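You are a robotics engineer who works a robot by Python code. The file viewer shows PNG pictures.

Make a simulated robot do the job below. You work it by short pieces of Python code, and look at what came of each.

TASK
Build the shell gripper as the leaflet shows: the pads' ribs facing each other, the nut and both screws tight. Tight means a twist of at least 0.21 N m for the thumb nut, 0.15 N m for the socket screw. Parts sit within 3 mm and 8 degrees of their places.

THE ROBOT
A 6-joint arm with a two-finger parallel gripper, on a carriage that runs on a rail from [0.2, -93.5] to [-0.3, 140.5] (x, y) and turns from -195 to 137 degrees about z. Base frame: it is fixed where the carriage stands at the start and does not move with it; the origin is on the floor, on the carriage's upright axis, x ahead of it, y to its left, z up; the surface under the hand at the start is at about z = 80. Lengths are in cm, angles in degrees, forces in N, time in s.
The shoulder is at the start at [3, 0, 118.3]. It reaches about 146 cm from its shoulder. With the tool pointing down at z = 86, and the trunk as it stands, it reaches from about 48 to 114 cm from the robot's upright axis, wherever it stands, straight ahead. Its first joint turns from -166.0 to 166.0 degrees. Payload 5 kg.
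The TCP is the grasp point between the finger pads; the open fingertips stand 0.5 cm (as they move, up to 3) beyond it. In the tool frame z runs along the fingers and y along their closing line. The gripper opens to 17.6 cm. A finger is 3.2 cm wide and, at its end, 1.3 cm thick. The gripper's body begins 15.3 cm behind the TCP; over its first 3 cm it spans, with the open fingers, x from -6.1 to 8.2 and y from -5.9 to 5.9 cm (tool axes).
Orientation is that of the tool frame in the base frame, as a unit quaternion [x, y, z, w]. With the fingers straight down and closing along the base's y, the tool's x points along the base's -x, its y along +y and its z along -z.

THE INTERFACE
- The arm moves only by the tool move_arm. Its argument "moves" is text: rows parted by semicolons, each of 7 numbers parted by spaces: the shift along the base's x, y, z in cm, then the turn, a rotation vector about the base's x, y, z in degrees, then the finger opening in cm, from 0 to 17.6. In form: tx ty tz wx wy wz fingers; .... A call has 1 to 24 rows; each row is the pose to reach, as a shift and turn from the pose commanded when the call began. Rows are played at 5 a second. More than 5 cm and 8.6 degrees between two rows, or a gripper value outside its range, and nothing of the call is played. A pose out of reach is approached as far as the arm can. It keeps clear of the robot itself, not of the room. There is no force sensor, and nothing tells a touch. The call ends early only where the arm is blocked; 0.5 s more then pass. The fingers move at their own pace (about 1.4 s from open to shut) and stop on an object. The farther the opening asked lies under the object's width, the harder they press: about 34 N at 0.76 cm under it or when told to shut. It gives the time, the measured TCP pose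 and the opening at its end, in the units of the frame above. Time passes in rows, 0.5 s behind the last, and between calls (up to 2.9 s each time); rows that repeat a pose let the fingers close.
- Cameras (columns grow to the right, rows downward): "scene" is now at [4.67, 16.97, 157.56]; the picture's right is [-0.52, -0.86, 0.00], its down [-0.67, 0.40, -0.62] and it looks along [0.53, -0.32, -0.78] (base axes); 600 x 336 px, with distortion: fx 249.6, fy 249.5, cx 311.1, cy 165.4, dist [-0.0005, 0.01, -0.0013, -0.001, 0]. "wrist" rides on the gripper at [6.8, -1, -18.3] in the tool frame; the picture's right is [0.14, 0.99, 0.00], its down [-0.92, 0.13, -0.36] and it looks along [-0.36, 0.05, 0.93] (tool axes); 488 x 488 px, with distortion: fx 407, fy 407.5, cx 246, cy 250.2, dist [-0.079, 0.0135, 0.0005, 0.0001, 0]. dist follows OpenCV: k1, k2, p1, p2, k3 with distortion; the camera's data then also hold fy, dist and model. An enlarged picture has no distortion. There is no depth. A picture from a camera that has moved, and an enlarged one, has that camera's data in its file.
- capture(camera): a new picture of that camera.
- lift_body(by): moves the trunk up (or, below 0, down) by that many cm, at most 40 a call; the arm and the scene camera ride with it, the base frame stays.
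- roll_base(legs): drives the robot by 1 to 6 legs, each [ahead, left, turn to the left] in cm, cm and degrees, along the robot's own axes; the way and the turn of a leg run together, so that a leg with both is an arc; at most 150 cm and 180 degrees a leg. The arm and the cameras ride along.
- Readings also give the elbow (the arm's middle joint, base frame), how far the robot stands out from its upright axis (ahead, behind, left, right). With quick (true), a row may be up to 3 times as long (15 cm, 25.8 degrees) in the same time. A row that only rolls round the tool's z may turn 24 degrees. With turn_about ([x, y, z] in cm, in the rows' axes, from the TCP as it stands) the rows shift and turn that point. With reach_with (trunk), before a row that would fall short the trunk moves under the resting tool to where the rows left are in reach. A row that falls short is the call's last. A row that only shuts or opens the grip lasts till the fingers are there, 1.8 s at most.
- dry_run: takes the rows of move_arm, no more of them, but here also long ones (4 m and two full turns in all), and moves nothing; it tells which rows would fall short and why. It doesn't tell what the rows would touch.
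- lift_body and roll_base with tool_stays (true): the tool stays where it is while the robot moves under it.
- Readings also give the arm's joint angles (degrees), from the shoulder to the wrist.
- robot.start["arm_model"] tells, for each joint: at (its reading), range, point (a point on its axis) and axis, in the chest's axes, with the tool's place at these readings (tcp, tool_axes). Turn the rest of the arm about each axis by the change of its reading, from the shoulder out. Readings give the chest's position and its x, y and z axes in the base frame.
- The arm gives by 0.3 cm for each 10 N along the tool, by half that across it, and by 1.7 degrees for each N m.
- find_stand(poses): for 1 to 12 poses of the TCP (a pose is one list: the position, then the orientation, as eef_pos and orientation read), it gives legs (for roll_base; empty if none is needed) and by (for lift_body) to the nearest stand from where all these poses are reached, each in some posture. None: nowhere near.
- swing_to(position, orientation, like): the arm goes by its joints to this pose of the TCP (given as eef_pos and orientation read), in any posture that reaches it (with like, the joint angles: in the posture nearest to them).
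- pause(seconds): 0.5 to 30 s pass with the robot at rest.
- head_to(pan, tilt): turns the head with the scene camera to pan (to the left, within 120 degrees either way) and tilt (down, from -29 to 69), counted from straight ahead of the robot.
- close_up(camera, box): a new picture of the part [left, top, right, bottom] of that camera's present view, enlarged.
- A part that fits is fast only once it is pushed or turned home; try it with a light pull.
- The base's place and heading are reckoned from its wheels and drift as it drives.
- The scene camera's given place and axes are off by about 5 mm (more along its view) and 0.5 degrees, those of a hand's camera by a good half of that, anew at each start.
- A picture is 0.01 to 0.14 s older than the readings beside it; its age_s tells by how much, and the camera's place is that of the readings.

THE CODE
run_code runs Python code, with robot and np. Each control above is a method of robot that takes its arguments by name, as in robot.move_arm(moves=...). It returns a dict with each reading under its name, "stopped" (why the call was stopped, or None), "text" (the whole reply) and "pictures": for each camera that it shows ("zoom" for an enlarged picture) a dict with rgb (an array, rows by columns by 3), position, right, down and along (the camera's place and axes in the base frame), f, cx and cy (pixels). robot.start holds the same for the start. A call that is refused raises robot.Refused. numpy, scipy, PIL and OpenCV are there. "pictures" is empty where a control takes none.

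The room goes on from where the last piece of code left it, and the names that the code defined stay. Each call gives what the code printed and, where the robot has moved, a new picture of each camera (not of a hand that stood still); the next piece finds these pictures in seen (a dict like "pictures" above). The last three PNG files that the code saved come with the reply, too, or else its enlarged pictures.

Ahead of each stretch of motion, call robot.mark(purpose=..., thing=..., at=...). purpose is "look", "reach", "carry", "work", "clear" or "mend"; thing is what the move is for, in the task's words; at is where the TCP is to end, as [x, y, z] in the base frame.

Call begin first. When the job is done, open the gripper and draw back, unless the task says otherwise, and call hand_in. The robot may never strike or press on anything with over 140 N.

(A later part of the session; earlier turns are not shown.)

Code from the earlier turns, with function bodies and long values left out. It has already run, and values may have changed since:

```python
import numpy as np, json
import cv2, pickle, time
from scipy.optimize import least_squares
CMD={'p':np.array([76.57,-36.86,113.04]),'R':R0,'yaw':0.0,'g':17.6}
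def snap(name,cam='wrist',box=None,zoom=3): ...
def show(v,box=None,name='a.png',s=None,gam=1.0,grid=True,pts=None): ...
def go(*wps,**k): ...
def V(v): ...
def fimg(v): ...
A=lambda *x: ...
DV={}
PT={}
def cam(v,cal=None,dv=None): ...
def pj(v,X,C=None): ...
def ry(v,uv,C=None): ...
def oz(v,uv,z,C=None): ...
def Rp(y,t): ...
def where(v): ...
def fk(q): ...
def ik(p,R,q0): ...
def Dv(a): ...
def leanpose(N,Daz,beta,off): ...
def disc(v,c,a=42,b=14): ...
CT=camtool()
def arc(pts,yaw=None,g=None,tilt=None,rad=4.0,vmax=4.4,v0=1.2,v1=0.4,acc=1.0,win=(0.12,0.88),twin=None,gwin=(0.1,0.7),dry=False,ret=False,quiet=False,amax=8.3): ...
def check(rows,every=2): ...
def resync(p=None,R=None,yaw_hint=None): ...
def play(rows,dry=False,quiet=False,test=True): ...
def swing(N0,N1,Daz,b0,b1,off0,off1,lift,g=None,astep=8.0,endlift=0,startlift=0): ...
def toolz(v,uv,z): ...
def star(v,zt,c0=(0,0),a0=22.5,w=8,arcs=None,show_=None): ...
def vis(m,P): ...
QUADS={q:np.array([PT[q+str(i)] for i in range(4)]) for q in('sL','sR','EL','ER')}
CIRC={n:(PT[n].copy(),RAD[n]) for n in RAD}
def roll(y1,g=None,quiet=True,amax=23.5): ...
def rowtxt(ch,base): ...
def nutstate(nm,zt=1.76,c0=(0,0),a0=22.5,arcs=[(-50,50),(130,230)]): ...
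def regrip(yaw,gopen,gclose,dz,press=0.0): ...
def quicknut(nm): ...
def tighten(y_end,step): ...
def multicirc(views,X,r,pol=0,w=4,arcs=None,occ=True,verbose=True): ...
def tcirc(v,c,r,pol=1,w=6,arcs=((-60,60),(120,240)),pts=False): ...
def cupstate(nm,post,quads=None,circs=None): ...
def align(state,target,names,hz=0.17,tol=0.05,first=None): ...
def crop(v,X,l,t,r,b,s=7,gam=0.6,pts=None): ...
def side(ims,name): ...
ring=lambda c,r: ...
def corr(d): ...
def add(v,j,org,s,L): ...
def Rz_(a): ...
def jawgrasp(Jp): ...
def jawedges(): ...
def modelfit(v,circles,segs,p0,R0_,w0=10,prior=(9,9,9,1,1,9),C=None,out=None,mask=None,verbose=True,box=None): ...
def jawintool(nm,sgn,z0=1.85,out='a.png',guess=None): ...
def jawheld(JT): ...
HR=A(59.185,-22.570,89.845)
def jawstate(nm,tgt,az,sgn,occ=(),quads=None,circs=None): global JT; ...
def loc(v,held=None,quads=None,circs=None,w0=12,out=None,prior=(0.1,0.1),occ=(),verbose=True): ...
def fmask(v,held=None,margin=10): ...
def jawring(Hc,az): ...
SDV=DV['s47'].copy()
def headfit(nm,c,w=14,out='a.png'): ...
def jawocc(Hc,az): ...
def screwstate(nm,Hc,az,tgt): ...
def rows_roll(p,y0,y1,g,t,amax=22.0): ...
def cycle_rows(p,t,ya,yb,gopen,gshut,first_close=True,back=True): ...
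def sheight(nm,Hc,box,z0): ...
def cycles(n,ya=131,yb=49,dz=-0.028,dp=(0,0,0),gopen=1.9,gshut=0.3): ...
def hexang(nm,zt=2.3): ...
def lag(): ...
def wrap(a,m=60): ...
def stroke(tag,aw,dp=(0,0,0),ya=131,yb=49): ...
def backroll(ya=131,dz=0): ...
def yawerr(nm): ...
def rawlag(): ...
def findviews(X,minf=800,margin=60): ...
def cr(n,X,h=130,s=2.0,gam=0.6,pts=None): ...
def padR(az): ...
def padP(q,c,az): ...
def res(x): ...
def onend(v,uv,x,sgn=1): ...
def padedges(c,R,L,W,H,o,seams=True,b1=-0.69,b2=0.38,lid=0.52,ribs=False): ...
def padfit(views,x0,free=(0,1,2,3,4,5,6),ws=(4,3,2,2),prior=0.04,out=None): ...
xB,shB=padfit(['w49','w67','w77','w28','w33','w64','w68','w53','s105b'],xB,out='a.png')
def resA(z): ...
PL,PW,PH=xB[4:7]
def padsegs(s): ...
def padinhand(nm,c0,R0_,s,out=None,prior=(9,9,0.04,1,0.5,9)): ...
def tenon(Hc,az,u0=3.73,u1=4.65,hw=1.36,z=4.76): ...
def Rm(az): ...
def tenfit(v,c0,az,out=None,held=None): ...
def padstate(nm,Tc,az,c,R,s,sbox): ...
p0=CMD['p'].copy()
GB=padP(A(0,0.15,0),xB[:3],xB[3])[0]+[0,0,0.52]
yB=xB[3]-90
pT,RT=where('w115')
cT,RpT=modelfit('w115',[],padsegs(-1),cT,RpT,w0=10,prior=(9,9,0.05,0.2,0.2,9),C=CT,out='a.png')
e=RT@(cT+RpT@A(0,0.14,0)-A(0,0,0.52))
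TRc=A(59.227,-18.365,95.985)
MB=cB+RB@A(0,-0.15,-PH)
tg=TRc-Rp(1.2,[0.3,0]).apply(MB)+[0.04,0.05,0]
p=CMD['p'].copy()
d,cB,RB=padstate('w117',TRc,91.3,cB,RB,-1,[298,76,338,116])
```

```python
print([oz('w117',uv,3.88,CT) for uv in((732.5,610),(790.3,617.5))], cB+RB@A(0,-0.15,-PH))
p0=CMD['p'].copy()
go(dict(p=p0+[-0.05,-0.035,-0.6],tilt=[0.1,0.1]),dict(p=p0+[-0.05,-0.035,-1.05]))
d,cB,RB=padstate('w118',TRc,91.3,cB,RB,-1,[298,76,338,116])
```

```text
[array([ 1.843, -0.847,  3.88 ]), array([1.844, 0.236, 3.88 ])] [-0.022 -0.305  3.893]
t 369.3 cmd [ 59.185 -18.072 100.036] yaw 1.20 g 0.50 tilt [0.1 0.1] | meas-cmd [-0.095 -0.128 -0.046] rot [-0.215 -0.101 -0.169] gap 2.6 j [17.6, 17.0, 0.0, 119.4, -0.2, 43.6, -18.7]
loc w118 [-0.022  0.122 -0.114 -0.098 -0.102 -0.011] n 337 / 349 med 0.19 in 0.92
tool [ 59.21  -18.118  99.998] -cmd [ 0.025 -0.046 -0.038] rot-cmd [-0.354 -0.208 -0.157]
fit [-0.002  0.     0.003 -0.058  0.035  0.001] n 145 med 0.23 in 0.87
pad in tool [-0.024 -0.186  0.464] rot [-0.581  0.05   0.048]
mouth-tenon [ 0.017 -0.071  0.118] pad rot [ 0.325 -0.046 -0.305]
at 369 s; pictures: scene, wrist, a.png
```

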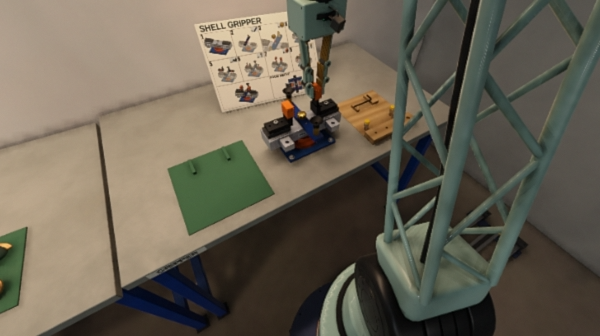

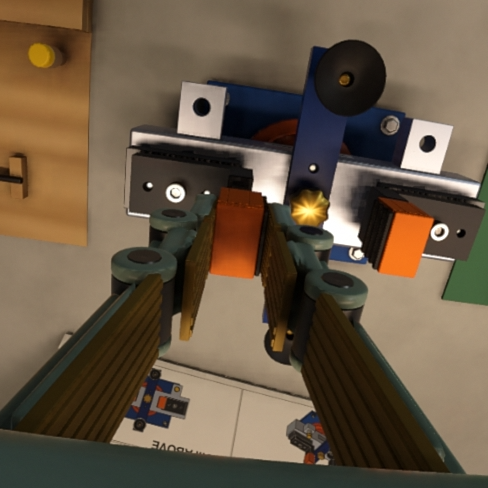

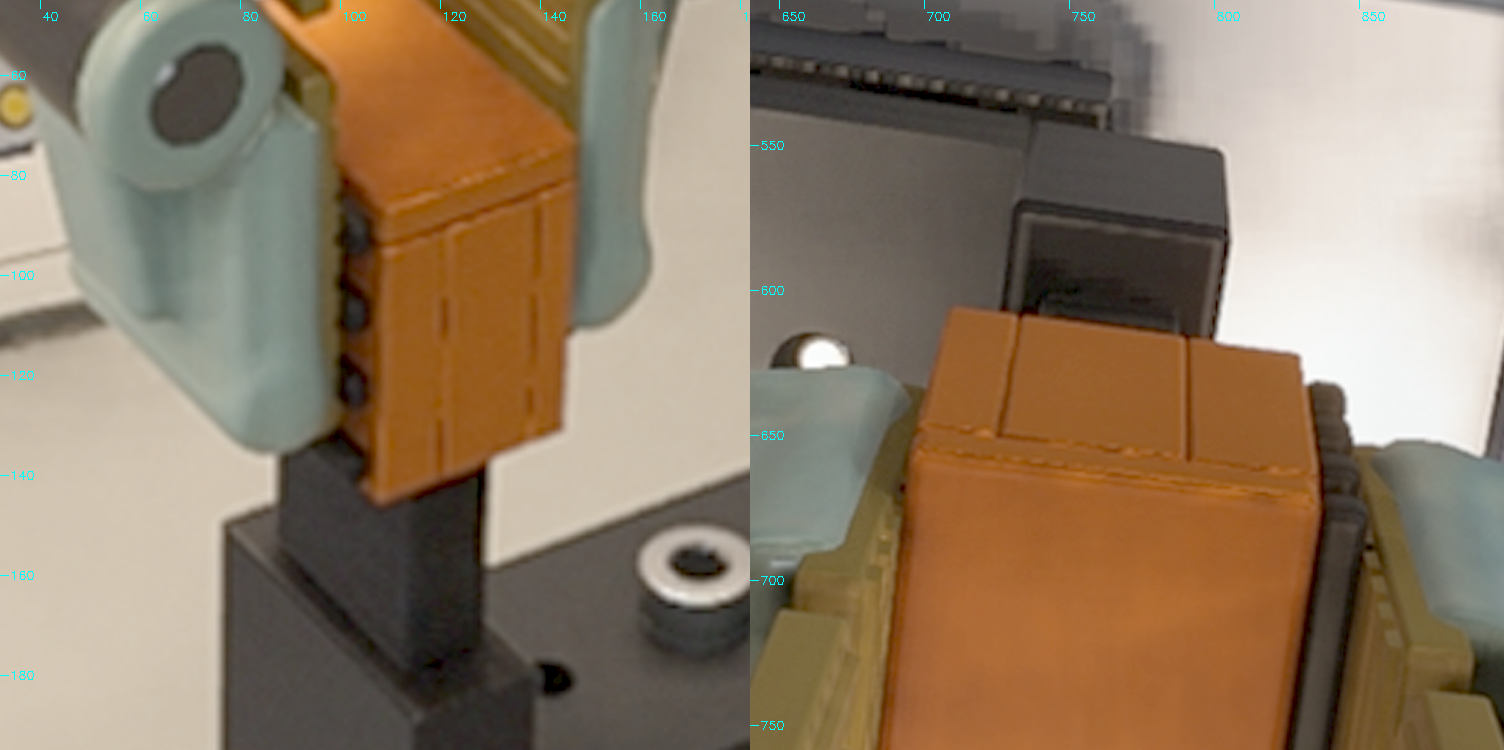

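```python
p0=CMD['p'].copy()
go(dict(p=p0+[0,0.055,-0.05]),dict(p=p0+[0,0.055,-0.3]),dict(p=p0+[0,0.055,-0.62]))
d,cB,RB=padstate('w119',TRc,91.3,cB,RB,-1,[298,76,338,116])
```

```text
t 370.2 cmd [ 59.185 -18.017  99.416] yaw 1.20 g 0.50 tilt [0.1 0.1] | meas-cmd [-0.165 -0.123 -0.066] rot [-0.214 -0.216 -0.169] gap 2.6 j [17.6, 17.2, 0.0, 119.8, -0.2, 42.8, -18.7]
loc w119 [ 0.044  0.069 -0.039 -0.026 -0.054 -0.065] n 331 / 346 med 0.18 in 0.91
tool [ 59.11  -18.079  99.475] -cmd [-0.075 -0.062  0.058] rot-cmd [-0.381 -0.338 -0.187]
fit [-0.004  0.     0.006 -0.024  0.047  0.014] n 146 med 0.25 in 0.88
pad in tool [-0.028 -0.186  0.471] rot [-0.604  0.097  0.062]
mouth-tenon [-0.073 -0.032 -0.412] pad rot [ 0.322 -0.129 -0.348]
at 370 s; pictures: scene, wrist, a.png
```

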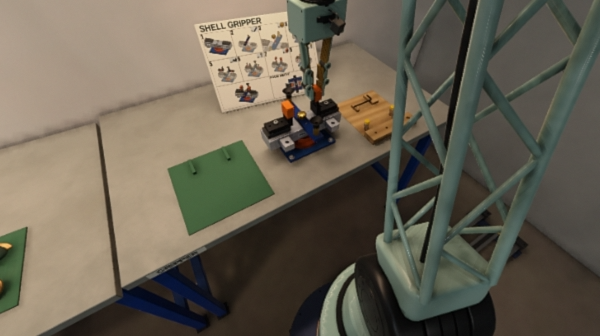

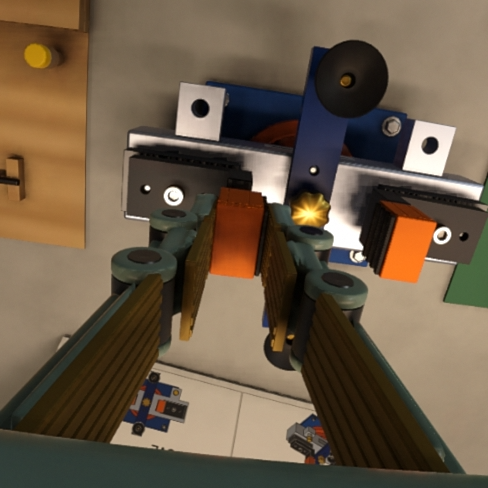

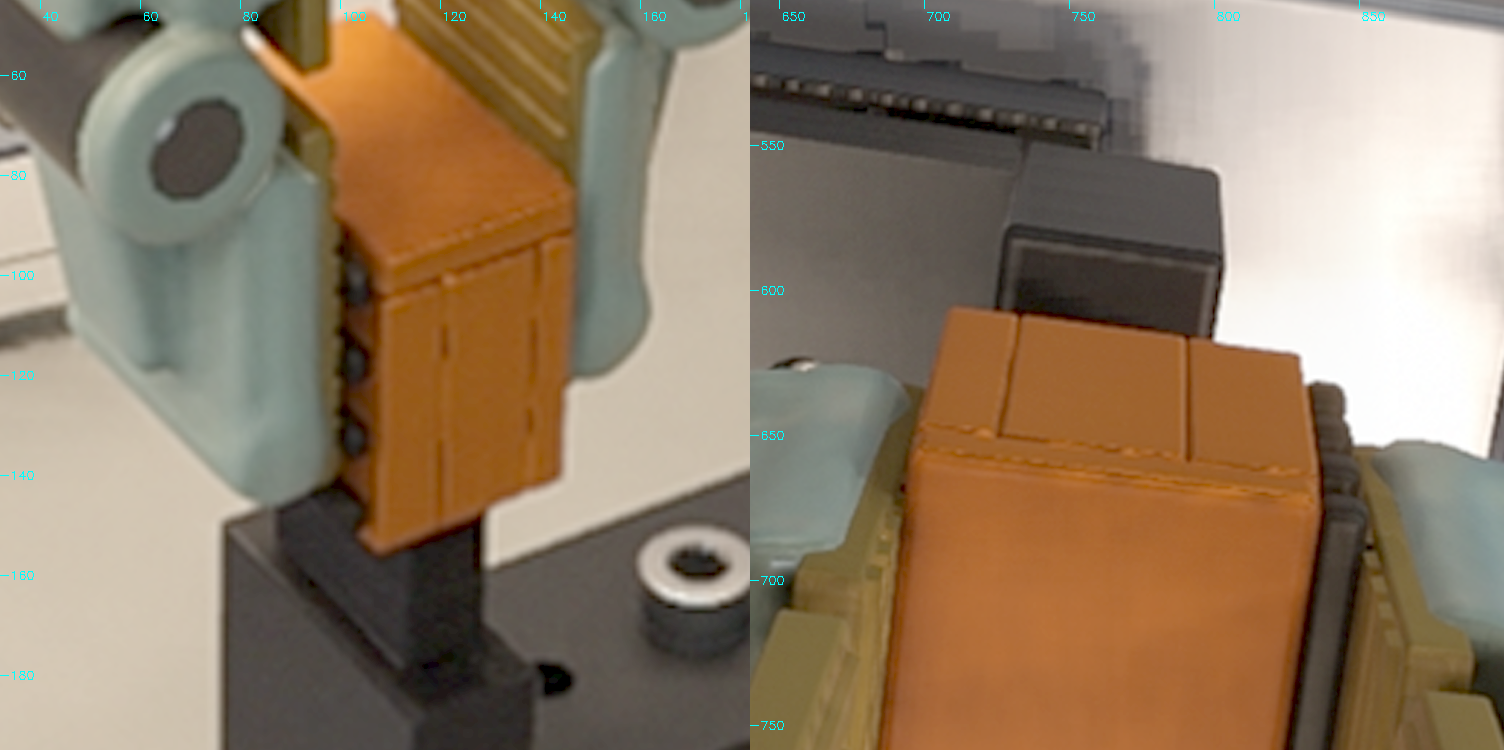

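```python
robot.mark(purpose='work',thing='pad',at=[59.22,-18.0,96.35])
p0=CMD['p'].copy()+[0.04,0.015,0]
go(*[dict(p=A(*p0[:2],z)) for z in(98.9,98.3,97.7,97.3,96.95,96.6,96.35)])
d,cB,RB=padstate('w120',TRc,91.3,cB,RB,-1,[298,76,338,116])
snap('s120p','scene',[352,95,405,140],6);DV['s120p']=SDV
show('s120p',None,'b.png',s=2.5,gam=0.7)
show('w120s',[60,80,210,230],'c.png',s=6,gam=0.5)
```

```text
t 371.8 cmd [ 59.225 -18.002  96.35 ] yaw 1.20 g 0.50 tilt [0.1 0.1] | meas-cmd [-0.165 -0.098  0.86 ] rot [-0.557 -0.219 -0.283] gap 2.6 j [17.4, 18.7, 0.0, 121.1, -0.5, 40.0, -18.2]
loc w120 [-0.049  0.01  -0.021 -0.012 -0.138 -0.058] n 315 / 327 med 0.20 in 0.88
tool [ 59.154 -18.033  97.232] -cmd [-0.071 -0.031  0.882] rot-cmd [-0.579 -0.325 -0.287]
fit [ 0.003 -0.    -0.005  0.066 -0.024 -0.013] n 146 med 0.17 in 0.95
pad in tool [-0.026 -0.186  0.465] rot [-0.538  0.074  0.049]
mouth-tenon [-0.032 -0.003 -2.648] pad rot [ 0.058 -0.142 -0.435]
at 372 s; pictures: scene, wrist, a.png, b.png, c.png
```

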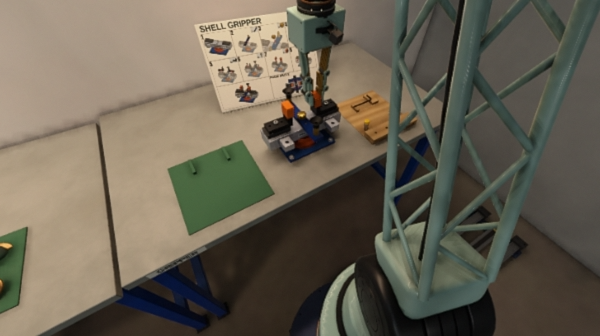

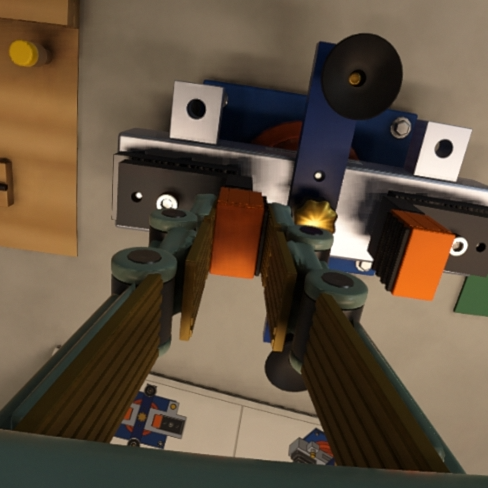

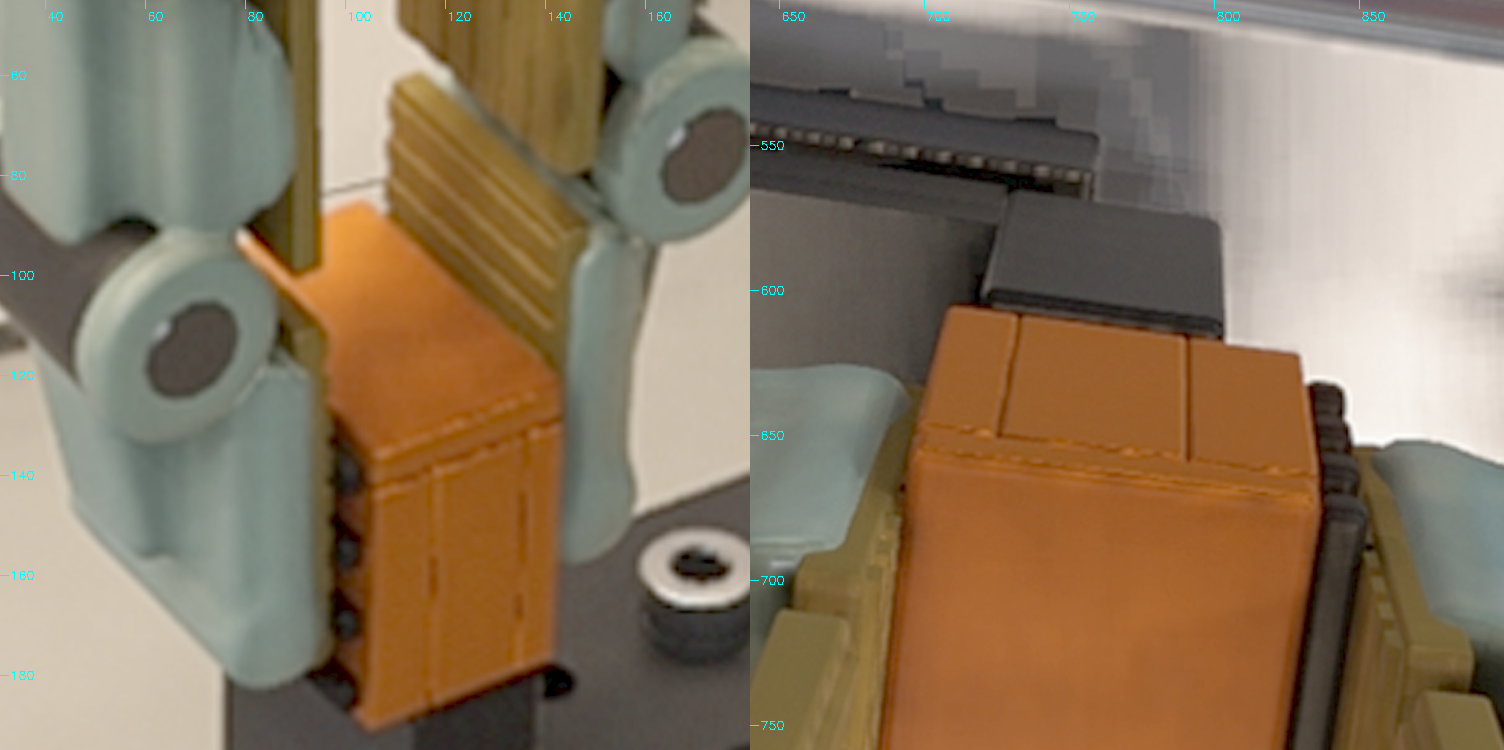

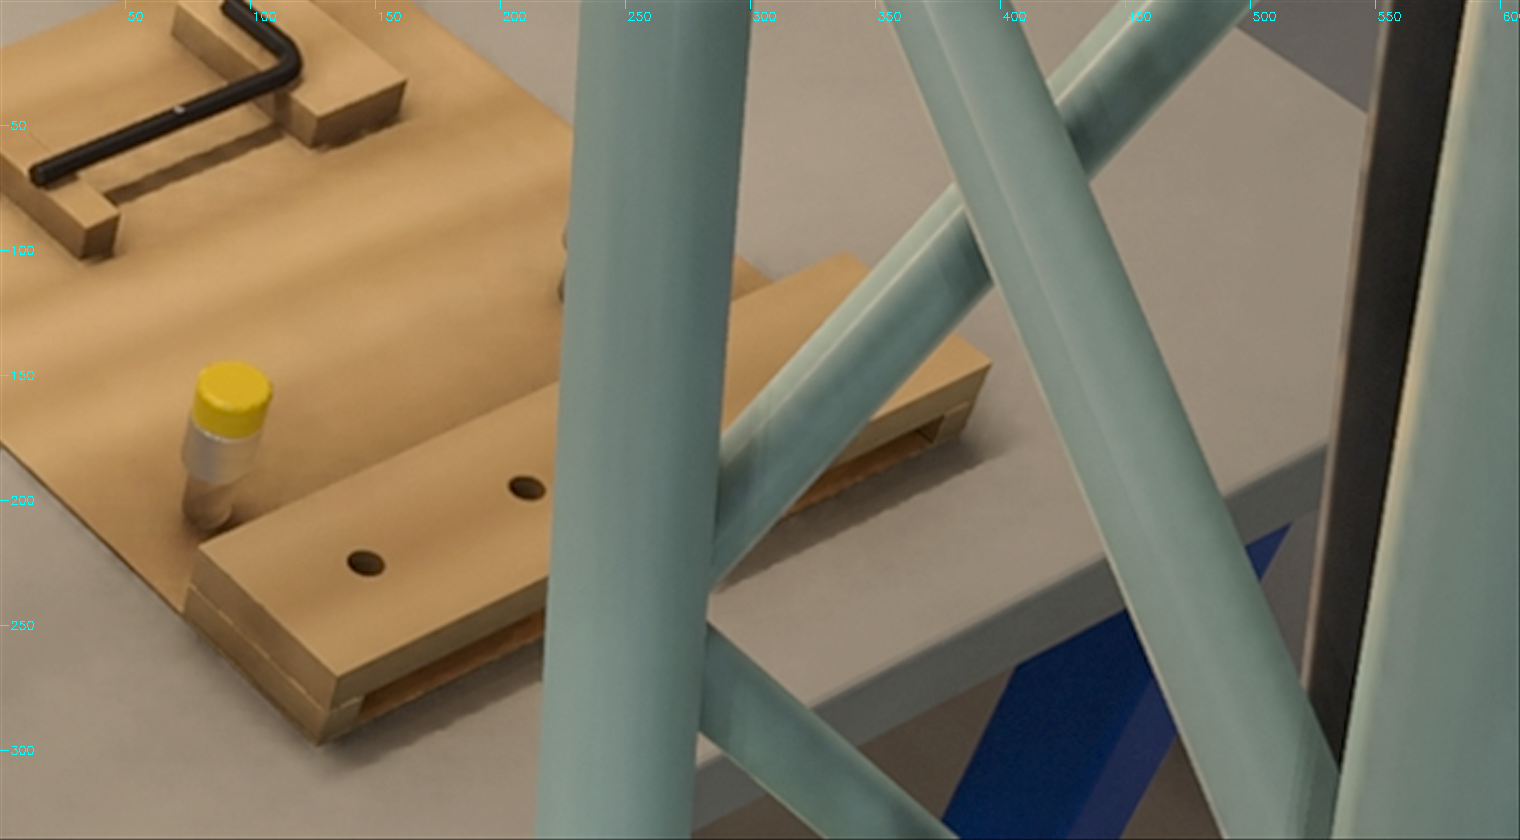

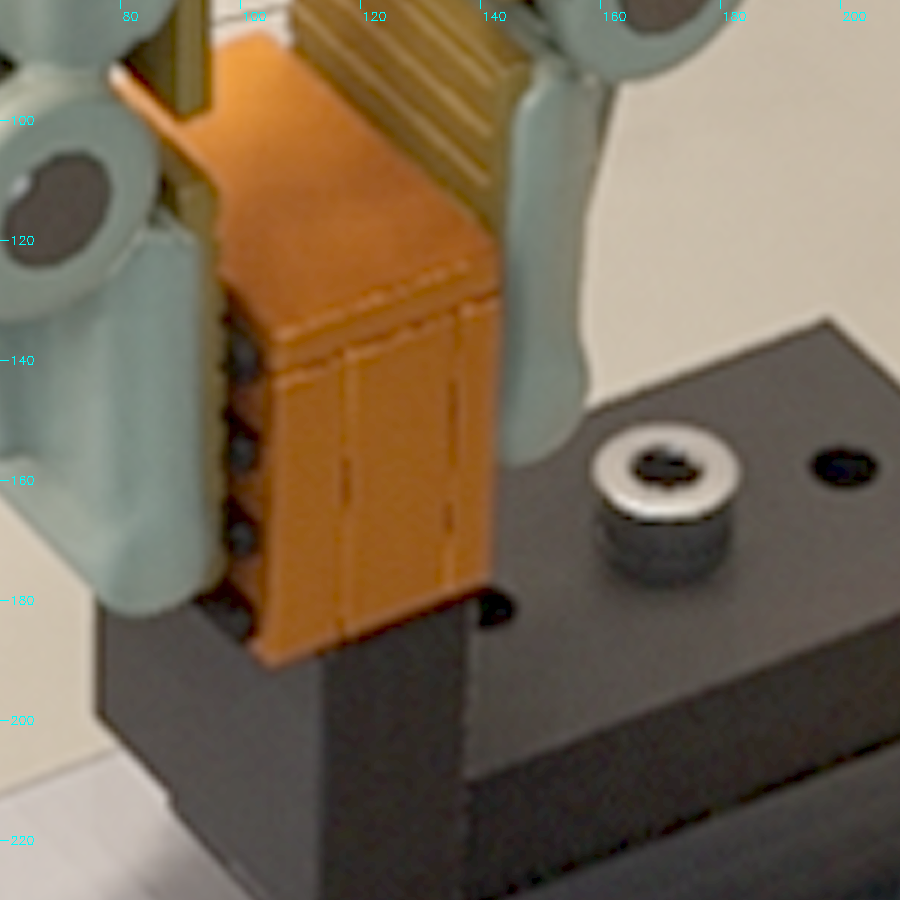

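```python
P1=A(51,-35,83);P2=A(51,-47,83)
v1=findviews(P1);v2=findviews(P2)
print([(x[0],float(x[1]),x[2]) for x in v1]);print([(x[0],float(x[1]),x[2],x[4]) for x in v2])
side([cr(n,P1,h=110,s=2.3) for n in('w117','w120','s120p')],'a.png')
```

```text
[('s0', 100.3, True), ('w1', 41.0, True), ('s1', 100.3, True), ('s2', 100.3, False), ('w10', 18.0, True), ('s10', 100.3, False), ('s11', 88.7, True), ('w11', 26.4, False), ('w12', 22.3, False), ('w13', 19.3, False), ('w28', 36.1, True), ('w30', 38.1, True), ('w31_0', 35.7, True), ('w31_1', 35.7, True), ('w32', 35.6, True), ('s55', 88.7, True), ('s67', 88.7, True), ('w68', 27.7, True), ('s71', 88.7, True), ('w72', 31.7, True), ('w73', 31.3, True), ('w74', 31.1, True), ('s75', 88.7, True), ('w75', 29.9, True), ('w76', 29.8, True), ('s76', 88.7, True), ('w78', 29.9, True), ('s78', 88.7, True), ('s79', 88.7, True), ('s80', 88.7, True), ('s90', 88.7, True), ('w117', 32.6, True), ('w118', 31.8, True), ('w119', 31.3, True), ('w120', 29.2, True), ('s120p', 88.8, True)]
[('s0', 104.3, True, [5.0, 17.0, 158.0]), ('s1', 104.3, True, [5.0, 17.0, 158.0]), ('s2', 104.3, False, [5.0, 17.0, 158.0]), ('s11', 92.6, True, [4.0, 17.0, 143.0]), ('s120p', 92.7, True, [4.0, 17.0, 143.0])]
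at 372 s; pictures: a.png
```

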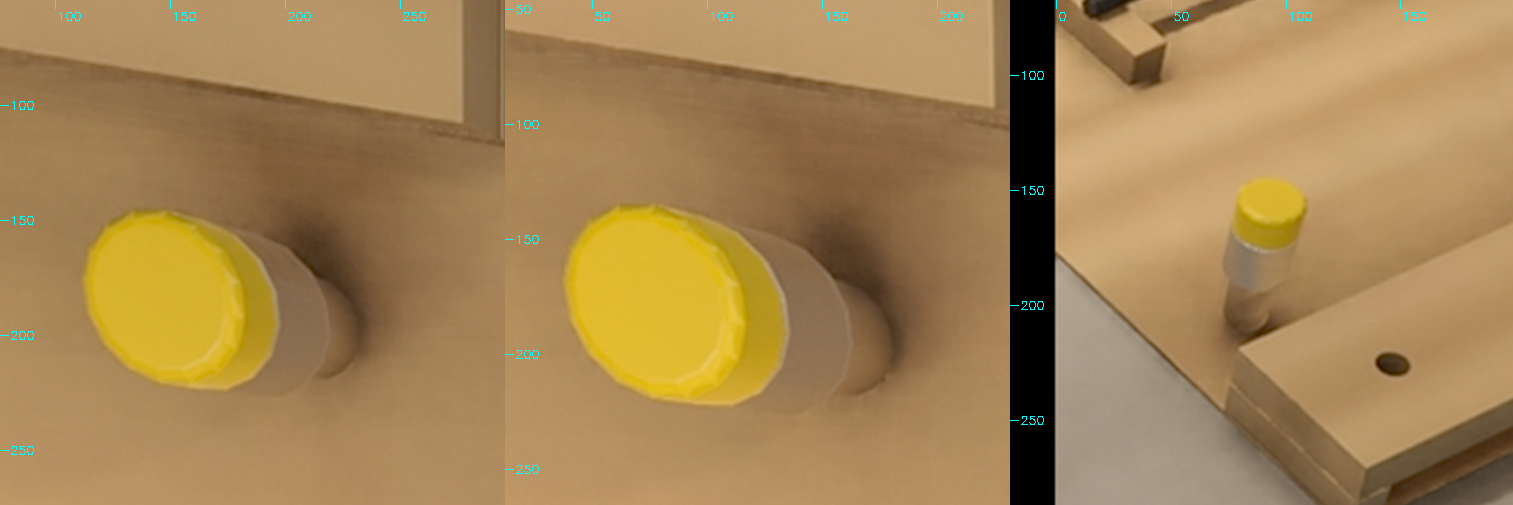

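```python
side([cr(n,P1,h=130,s=2.0) for n in('w30','w72','w10')],'a.png')
side([cr(n,P1,h=50,s=7.5) for n in('s120p',)]+[cr('s11',P2,h=50,s=7.5)],'b.png')
side([cr(n,P1,h=130,s=2.0) for n in('w1','w68','w13')],'c.png')
```

```text
at 372 s; pictures: a.png, b.png, c.png
```

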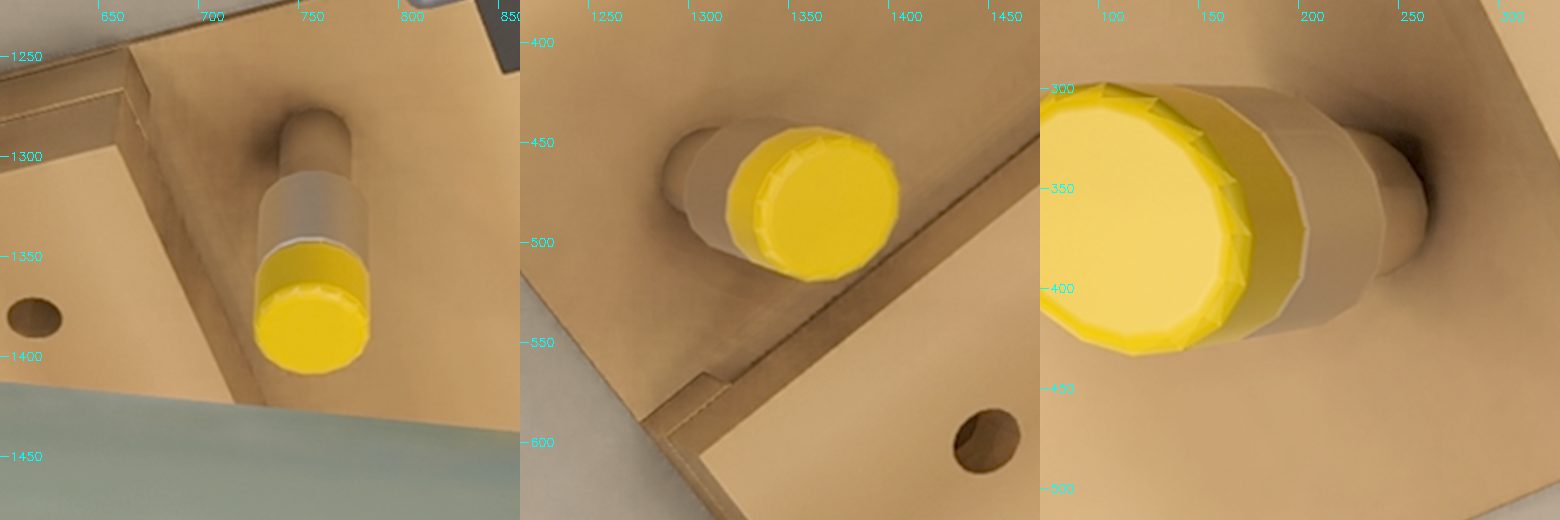

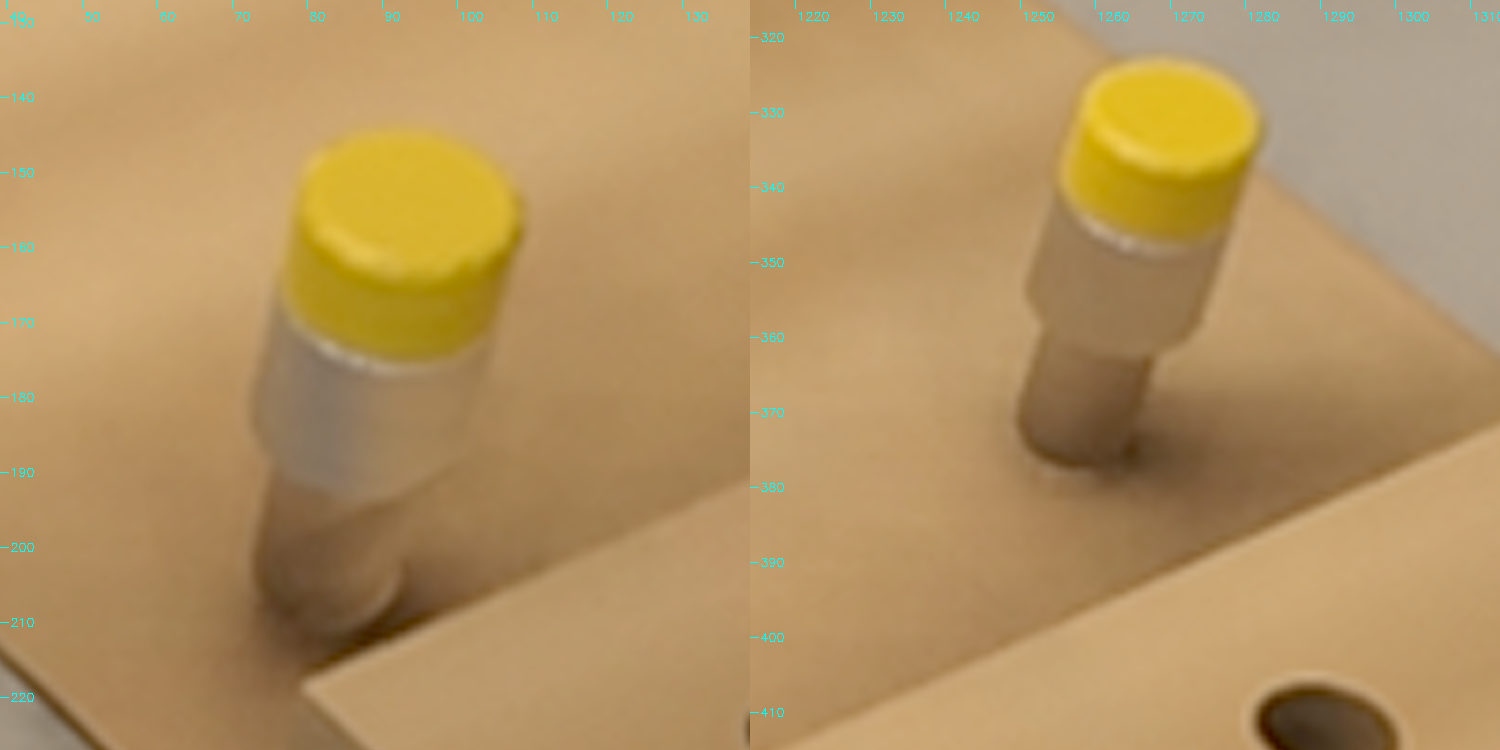

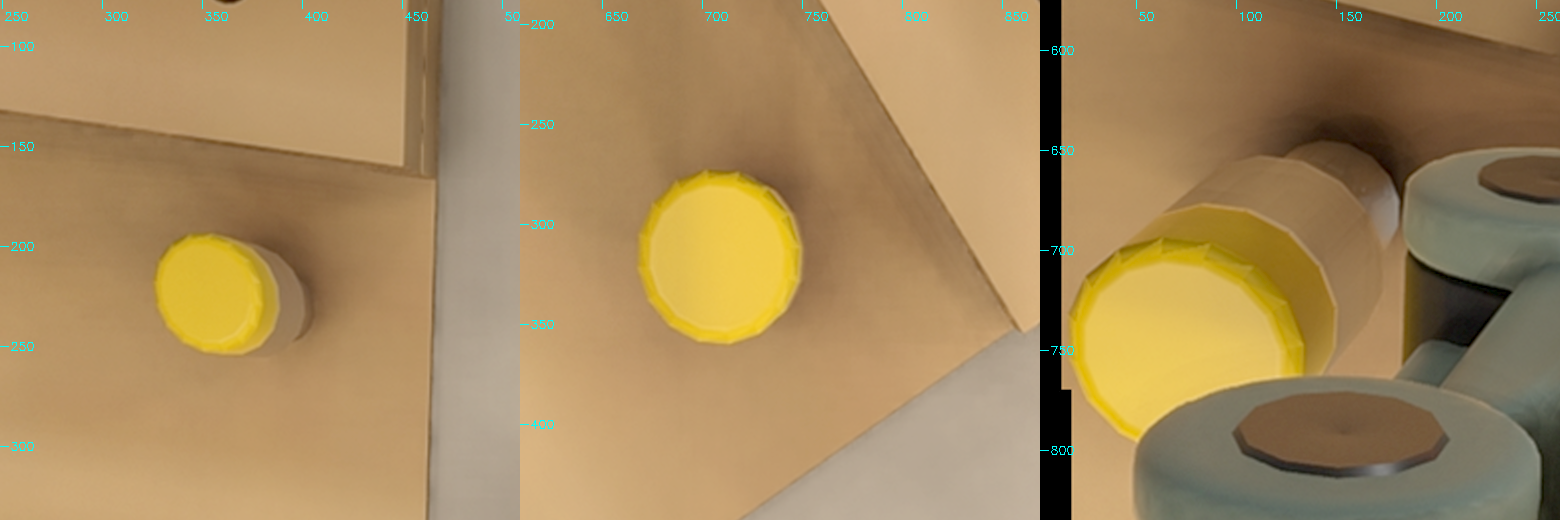

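```python
def yedge(v,X,h=110,C=None):
    u=pj(v,X,C)[0];im=V(v)['rgb'].astype(float);l,t=max(int(u[0]-h),0),max(int(u[1]-h),0);sub=cv2.GaussianBlur(im[t:int(u[1]+h),l:int(u[0]+h)],(0,0),0.7)
    sc=(sub[...,1]-sub[...,2])/(sub[...,1]+sub[...,2]+20)
    S4=cv2.resize(sc,None,fx=4,fy=4,interpolation=cv2.INTER_CUBIC);bg=np.median(sc);top=np.percentile(sc,99)
    m=(S4>bg+0.38*(top-bg)).astype(np.uint8)
    cs,_=cv2.findContours(m,cv2.RETR_EXTERNAL,cv2.CHAIN_APPROX_NONE);c=max(cs,key=cv2.contourArea)[:,0]
    return (c[::max(1,len(c)//80)]+0.5)/4-0.5+[l,t]
def hulld(P,E):
    an=np.linspace(0,2*np.pi,90,endpoint=False);N=np.c_[np.cos(an),np.sin(an)];return (E@N.T-(P@N.T).max(0)).max(1)
def capP(c,r,hc): return np.vstack([ring(c,r-0.1),ring(c-[0,0,0.04],r-0.03),ring(c-[0,0,0.1],r),ring(c-[0,0,hc],r)])
def capfit(views,x0,free,h=None):
    x0=np.array(x0,float);E={v:yedge(v,x0[:3],110 if v[0]=='w' else 40) for v in views}
    def rs(z):
        x=x0.copy();x[list(free)]=z;return np.concatenate([hulld(pj(v,capP(x[:3],x[3],x[4])),E[v]) for v in views])
    f=least_squares(rs,x0[list(free)],loss='soft_l1');x=x0.copy();x[list(free)]=f.x
    print('cap',x,{v:round(float(np.abs(hulld(pj(v,capP(x[:3],x[3],x[4])),E[v])).mean()),2) for v in views});return x
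x1=capfit(['w117','w120','w30','w72','w68','w28','w75','s120p'],[51,-35,84.3,0.9,0.9],range(5))
def onaxis(v,uv,c,r):
    o,dd=ry(v,uv);a=dd[:2]@dd[:2];b=2*(o[:2]-c[:2])@dd[:2];cc=((o[:2]-c[:2])**2).sum()-r*r;t=(-b-np.sqrt(max(b*b-4*a*cc,0)))/2/a;return o+dd*t
print('collar bottom',onaxis('w30',(758,1307),x1,0.9),'shank bottom',onaxis('w30',(759,1276.5),x1,0.58), onaxis('s120p',(85,192.7),x1,0.9),onaxis('s120p',(81,211.5),x1,0.58))
print('shank dia',(776.5-741)/V('w30')['f']*((A(*x1[:2],80.7)-cam('w30')[0])@cam('w30')[1])[2],'collar dia',(785-730)/V('w30')['f']*((A(*x1[:2],82.5)-cam('w30')[0])@cam('w30')[1])[2])
x1s=capfit(['s11'],x1,(0,1));x2=capfit(['s11'],[51,-47,*x1[2:]],(0,1));x2b=capfit(['s1','s0'],x2,(0,1))
```

```text
cap [ 51.627 -35.511  84.173   0.891   0.921] {'w117': 1.16, 'w120': 0.96, 'w30': 1.32, 'w72': 1.24, 'w68': 4.87, 'w28': 1.21, 'w75': 3.39, 's120p': 0.64}
collar bottom [ 51.956 -34.673  81.734] shank bottom [ 51.863 -34.981  80.055] [ 50.972 -34.893  81.847] [ 51.167 -35.157  80.029]
shank dia 1.174126497956807 collar dia 1.7436058777865147
cap [ 50.892 -37.706  84.173   0.891   0.921] {'s11': 12.01}
cap [ 52.959 -48.948  84.173   0.891   0.921] {'s11': 0.62}
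cap [ 53.092 -48.893  84.173   0.891   0.921] {'s1': 1.38, 's0': 27.1}
at 372 s; pictures: none, as the robot has not moved
```

```python
x1=capfit(['w117','w120','w30','w72','w28','s120p'],x1,range(5))
def plugP(c,R=np.eye(3),rc=0.87,rs=0.585,hc=0.92,hk=2.4,H=4.2):
    return np.vstack([ring(A(0,0,-z),r) for z,r in((0.05,rc),(hc,rc),(hk,rc),(H,rs))])@R.T+c
side([cr(n,x1[:3]-[0,0,2],h=90,s=2.9,pts=pj(n,plugP(x1[:3]))) for n in('w30','w72','w120')],'a.png')
side([cr(n,x1[:3]-[0,0,2],h=50,s=7.5,pts=pj(n,plugP(x1[:3]))) for n in('s120p',)]+[cr('s11',x2[:3]-[0,0,2],h=50,s=7.5,pts=pj('s11',plugP(x2[:3])))],'b.png')
snap('s121','scene',[190,5,330,115],6);show('s121',None,'c.png',s=1.2,gam=1.0)
print(PT['eL'],PT['eR'],QUADS.keys(),CIRC)
```

```text
cap [ 51.627 -35.57   84.126   0.883   0.951] {'w117': 0.49, 'w120': 0.34, 'w30': 0.9, 'w72': 1.46, 'w28': 0.87, 's120p': 0.49}
[53.615 -4.879 87.735] [ 53.687 -21.883  87.728] dict_keys(['sL', 'sR', 'EL', 'ER', 'bar']) {'eL': (array([53.615, -4.879, 87.735]), 0.657), 'eR': (array([ 53.687, -21.883,  87.728]), 0.657), 'bhF': (array([ 61.735, -13.305,  89.455]), 0.372), 'bhN': (array([ 56.54 , -13.32 ,  89.455]), 0.372), 'bBR': (array([ 65.39 , -21.038,  80.777]), np.float64(0.8238145020569958)), 'bBL': (array([65.349, -5.62 , 80.795]), np.float64(0.8314887055681931))}
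at 372 s; pictures: a.png, b.png, c.png
```

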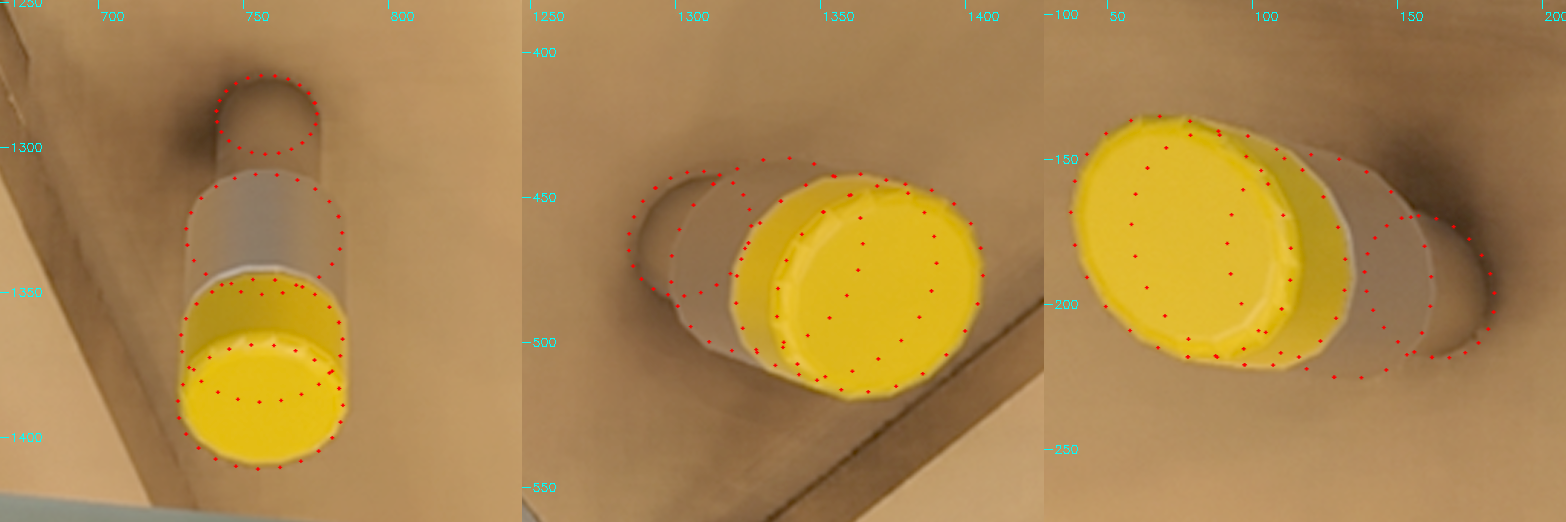

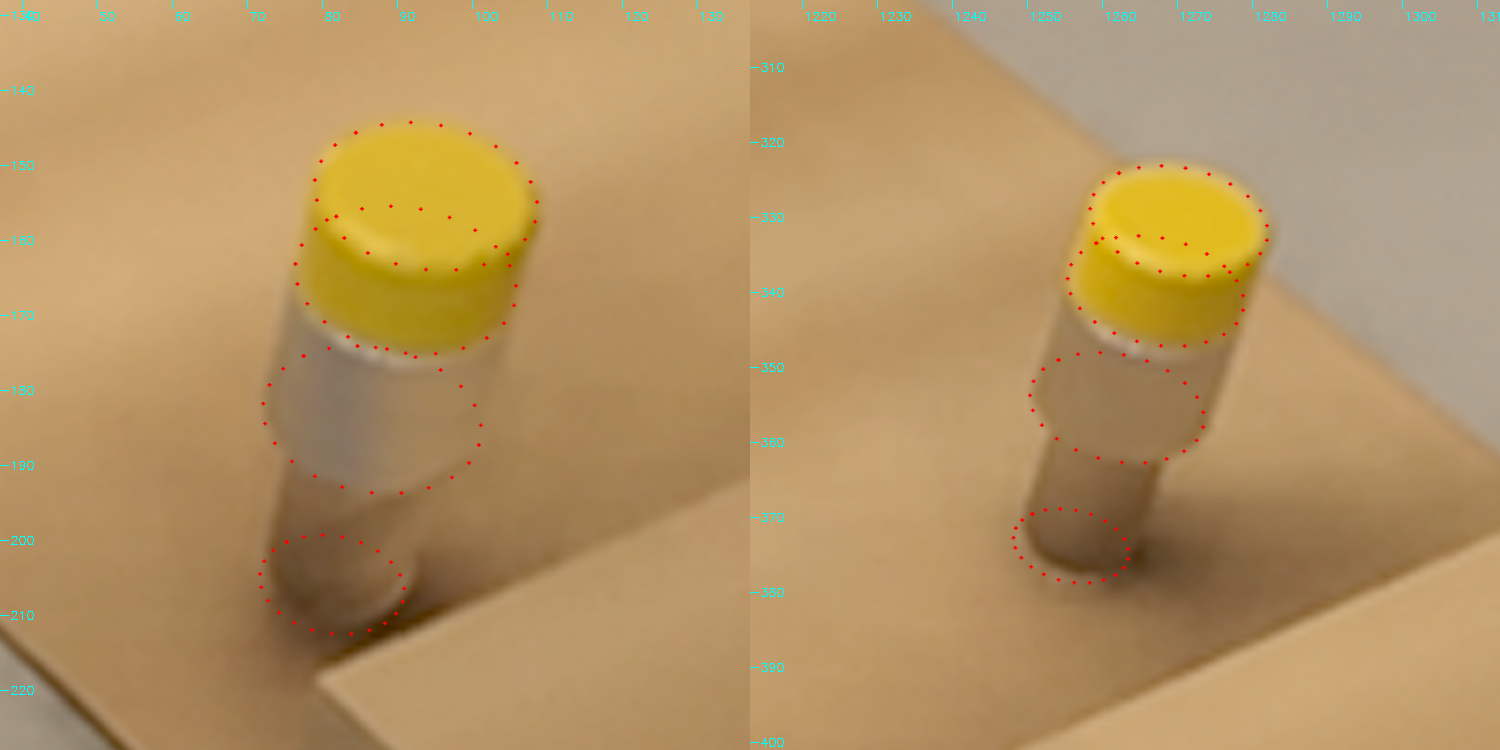

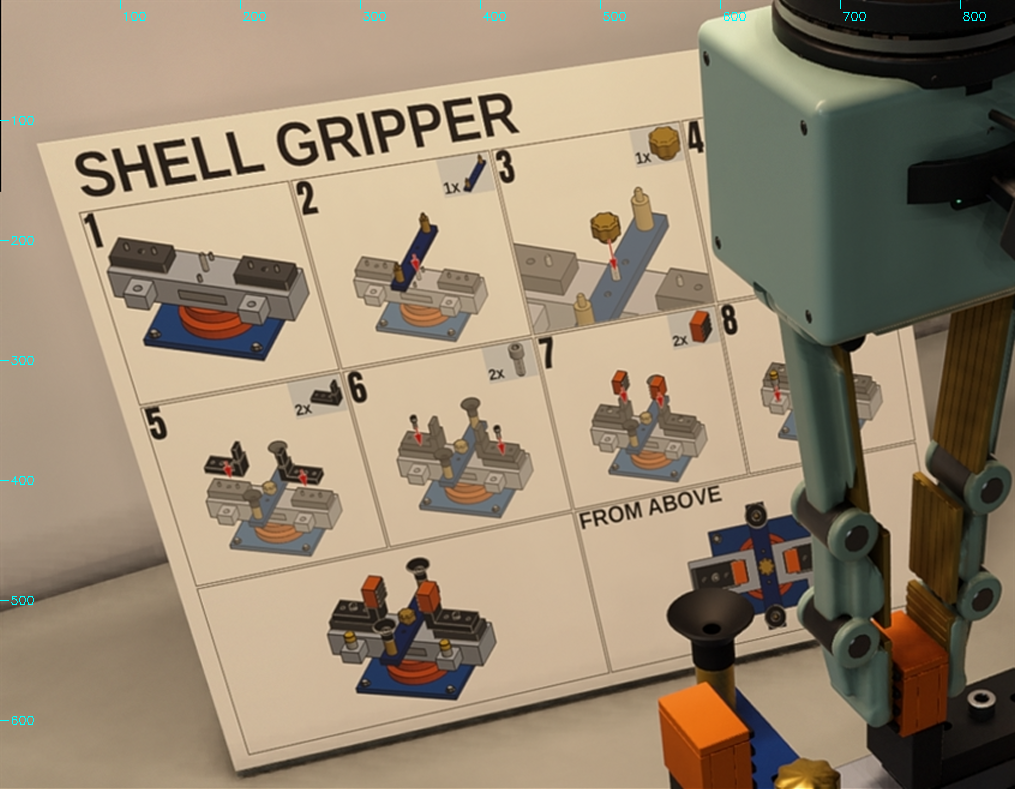

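```python
p0=CMD['p'].copy()
robot.mark(purpose='clear',thing='pad',at=[59.2,-18.0,102])
go(dict(p=A(*p0[:2],97.15)),dict(g=4.0),quiet=True)
G1=x1[:3]+[0,0,1.05]
robot.mark(purpose='reach',thing='plug',at=list(G1))
arc([A(*p0[:2],103.2),A(52.5,-33.5,99),A(*G1[:2],91),G1+[0,0,1.0]],yaw=0,g=3.8,tilt=[0,0],rad=4,win=(0.2,0.6),gwin=(0.2,0.5),v1=0.35)
def capintool(nm,c0,free=(0,1,2),out='a.png',zprior=0.05):
    E=yedge(nm,c0,90,CT);x=np.array(c0,float)
    def P_(c): return np.vstack([ring(A(0,0,z),r) for z,r in((0,0.783),(0.04,0.853),(0.1,0.883),(0.95,0.883))])+c
    def rs(c): return np.r_[hulld(pj(nm,P_(c),CT),E),(c[2]-c0[2])/zprior*3]
    c=least_squares(rs,x,loss='soft_l1',f_scale=0.7).x;print('cap in tool',c,'res %.2f'%np.median(np.abs(rs(c))))
    u=pj(nm,c,CT)[0];show(nm,[u[0]-130,u[1]-150,u[0]+130,u[1]+110],out,s=3,gam=0.7,pts=[(*q,0,255,0) for q in E]+[(*q,255,0,0) for q in pj(nm,plugP(c,np.diag([1.,-1,-1])),CT)]);return c
snap('w122');pT,RT=where('w122')
c=capintool('w122',(x1[:3]-pT)@RT);print(pT+RT@c)
```

```text
t 375.5 cmd [ 51.627 -35.57   86.176] yaw 0.00 g 3.80 tilt [0. 0.] | meas-cmd [-0.157  0.04  -0.156] rot [-0.229  0.     0.115] gap 3.76 j [36.0, 27.7, 0.0, 124.4, -0.3, 27.8, -36.0]
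tool [ 51.505 -35.548  85.888] -cmd [-0.122  0.023 -0.288] rot-cmd [-0.248 -0.021  0.095]
cap in tool [0.011 0.095 1.891] res 0.39
[ 51.494 -35.461  83.997]
at 376 s; pictures: scene, wrist, a.png
```

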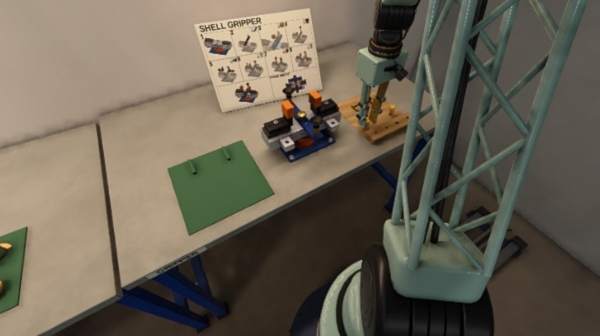

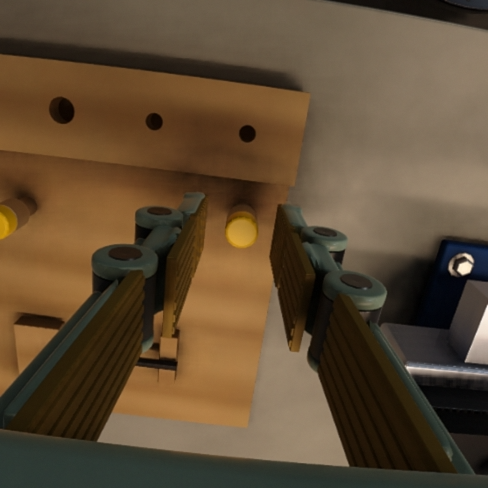

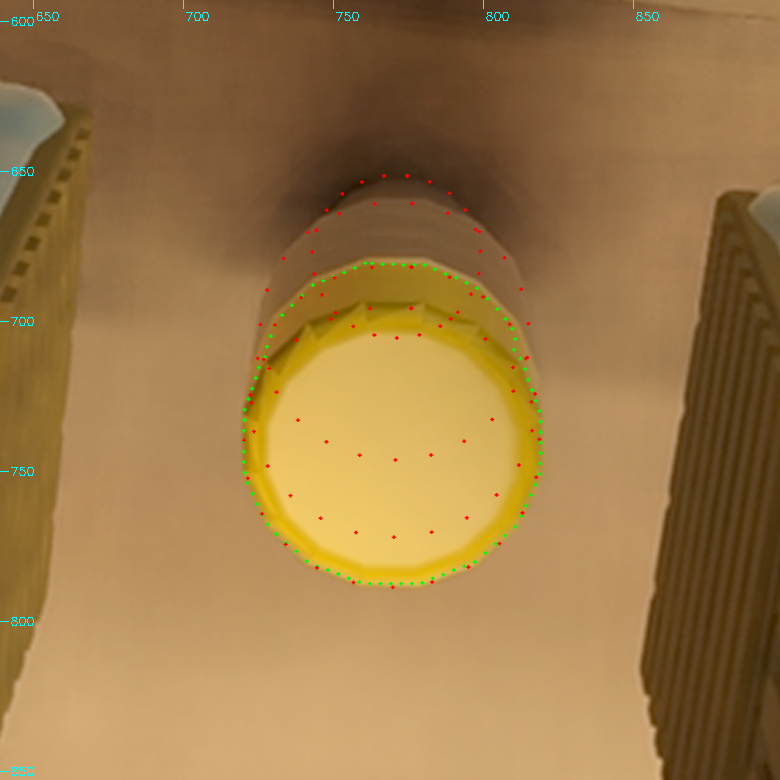

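```python
e=RT@(c-A(0,0,1.05))
go(dict(d=[0.0,0.075,e[2]],g=2.7),dict(g=2.7),dict(g=0.5),dict(g=0.5))
snap('w123');c1=capintool('w123',A(0,0,1.05))
snap('s123','scene',[352,95,405,140],6);DV['s123']=SDV
show('s123',[20,70,220,270],'b.png',s=4,gam=0.7)
```

```text
t 376.8 cmd [ 51.627 -35.495  85.335] yaw 0.00 g 0.50 tilt [0. 0.] | meas-cmd [-0.097  0.095 -0.015] rot [-0.229  0.     0.115] gap 1.79 j [35.8, 28.2, 0.0, 124.8, -0.4, 26.9, -35.8]
cap in tool [-0.043 -0.006  1.14 ] res 1.09
at 377 s; pictures: scene, wrist, a.png, b.png
```

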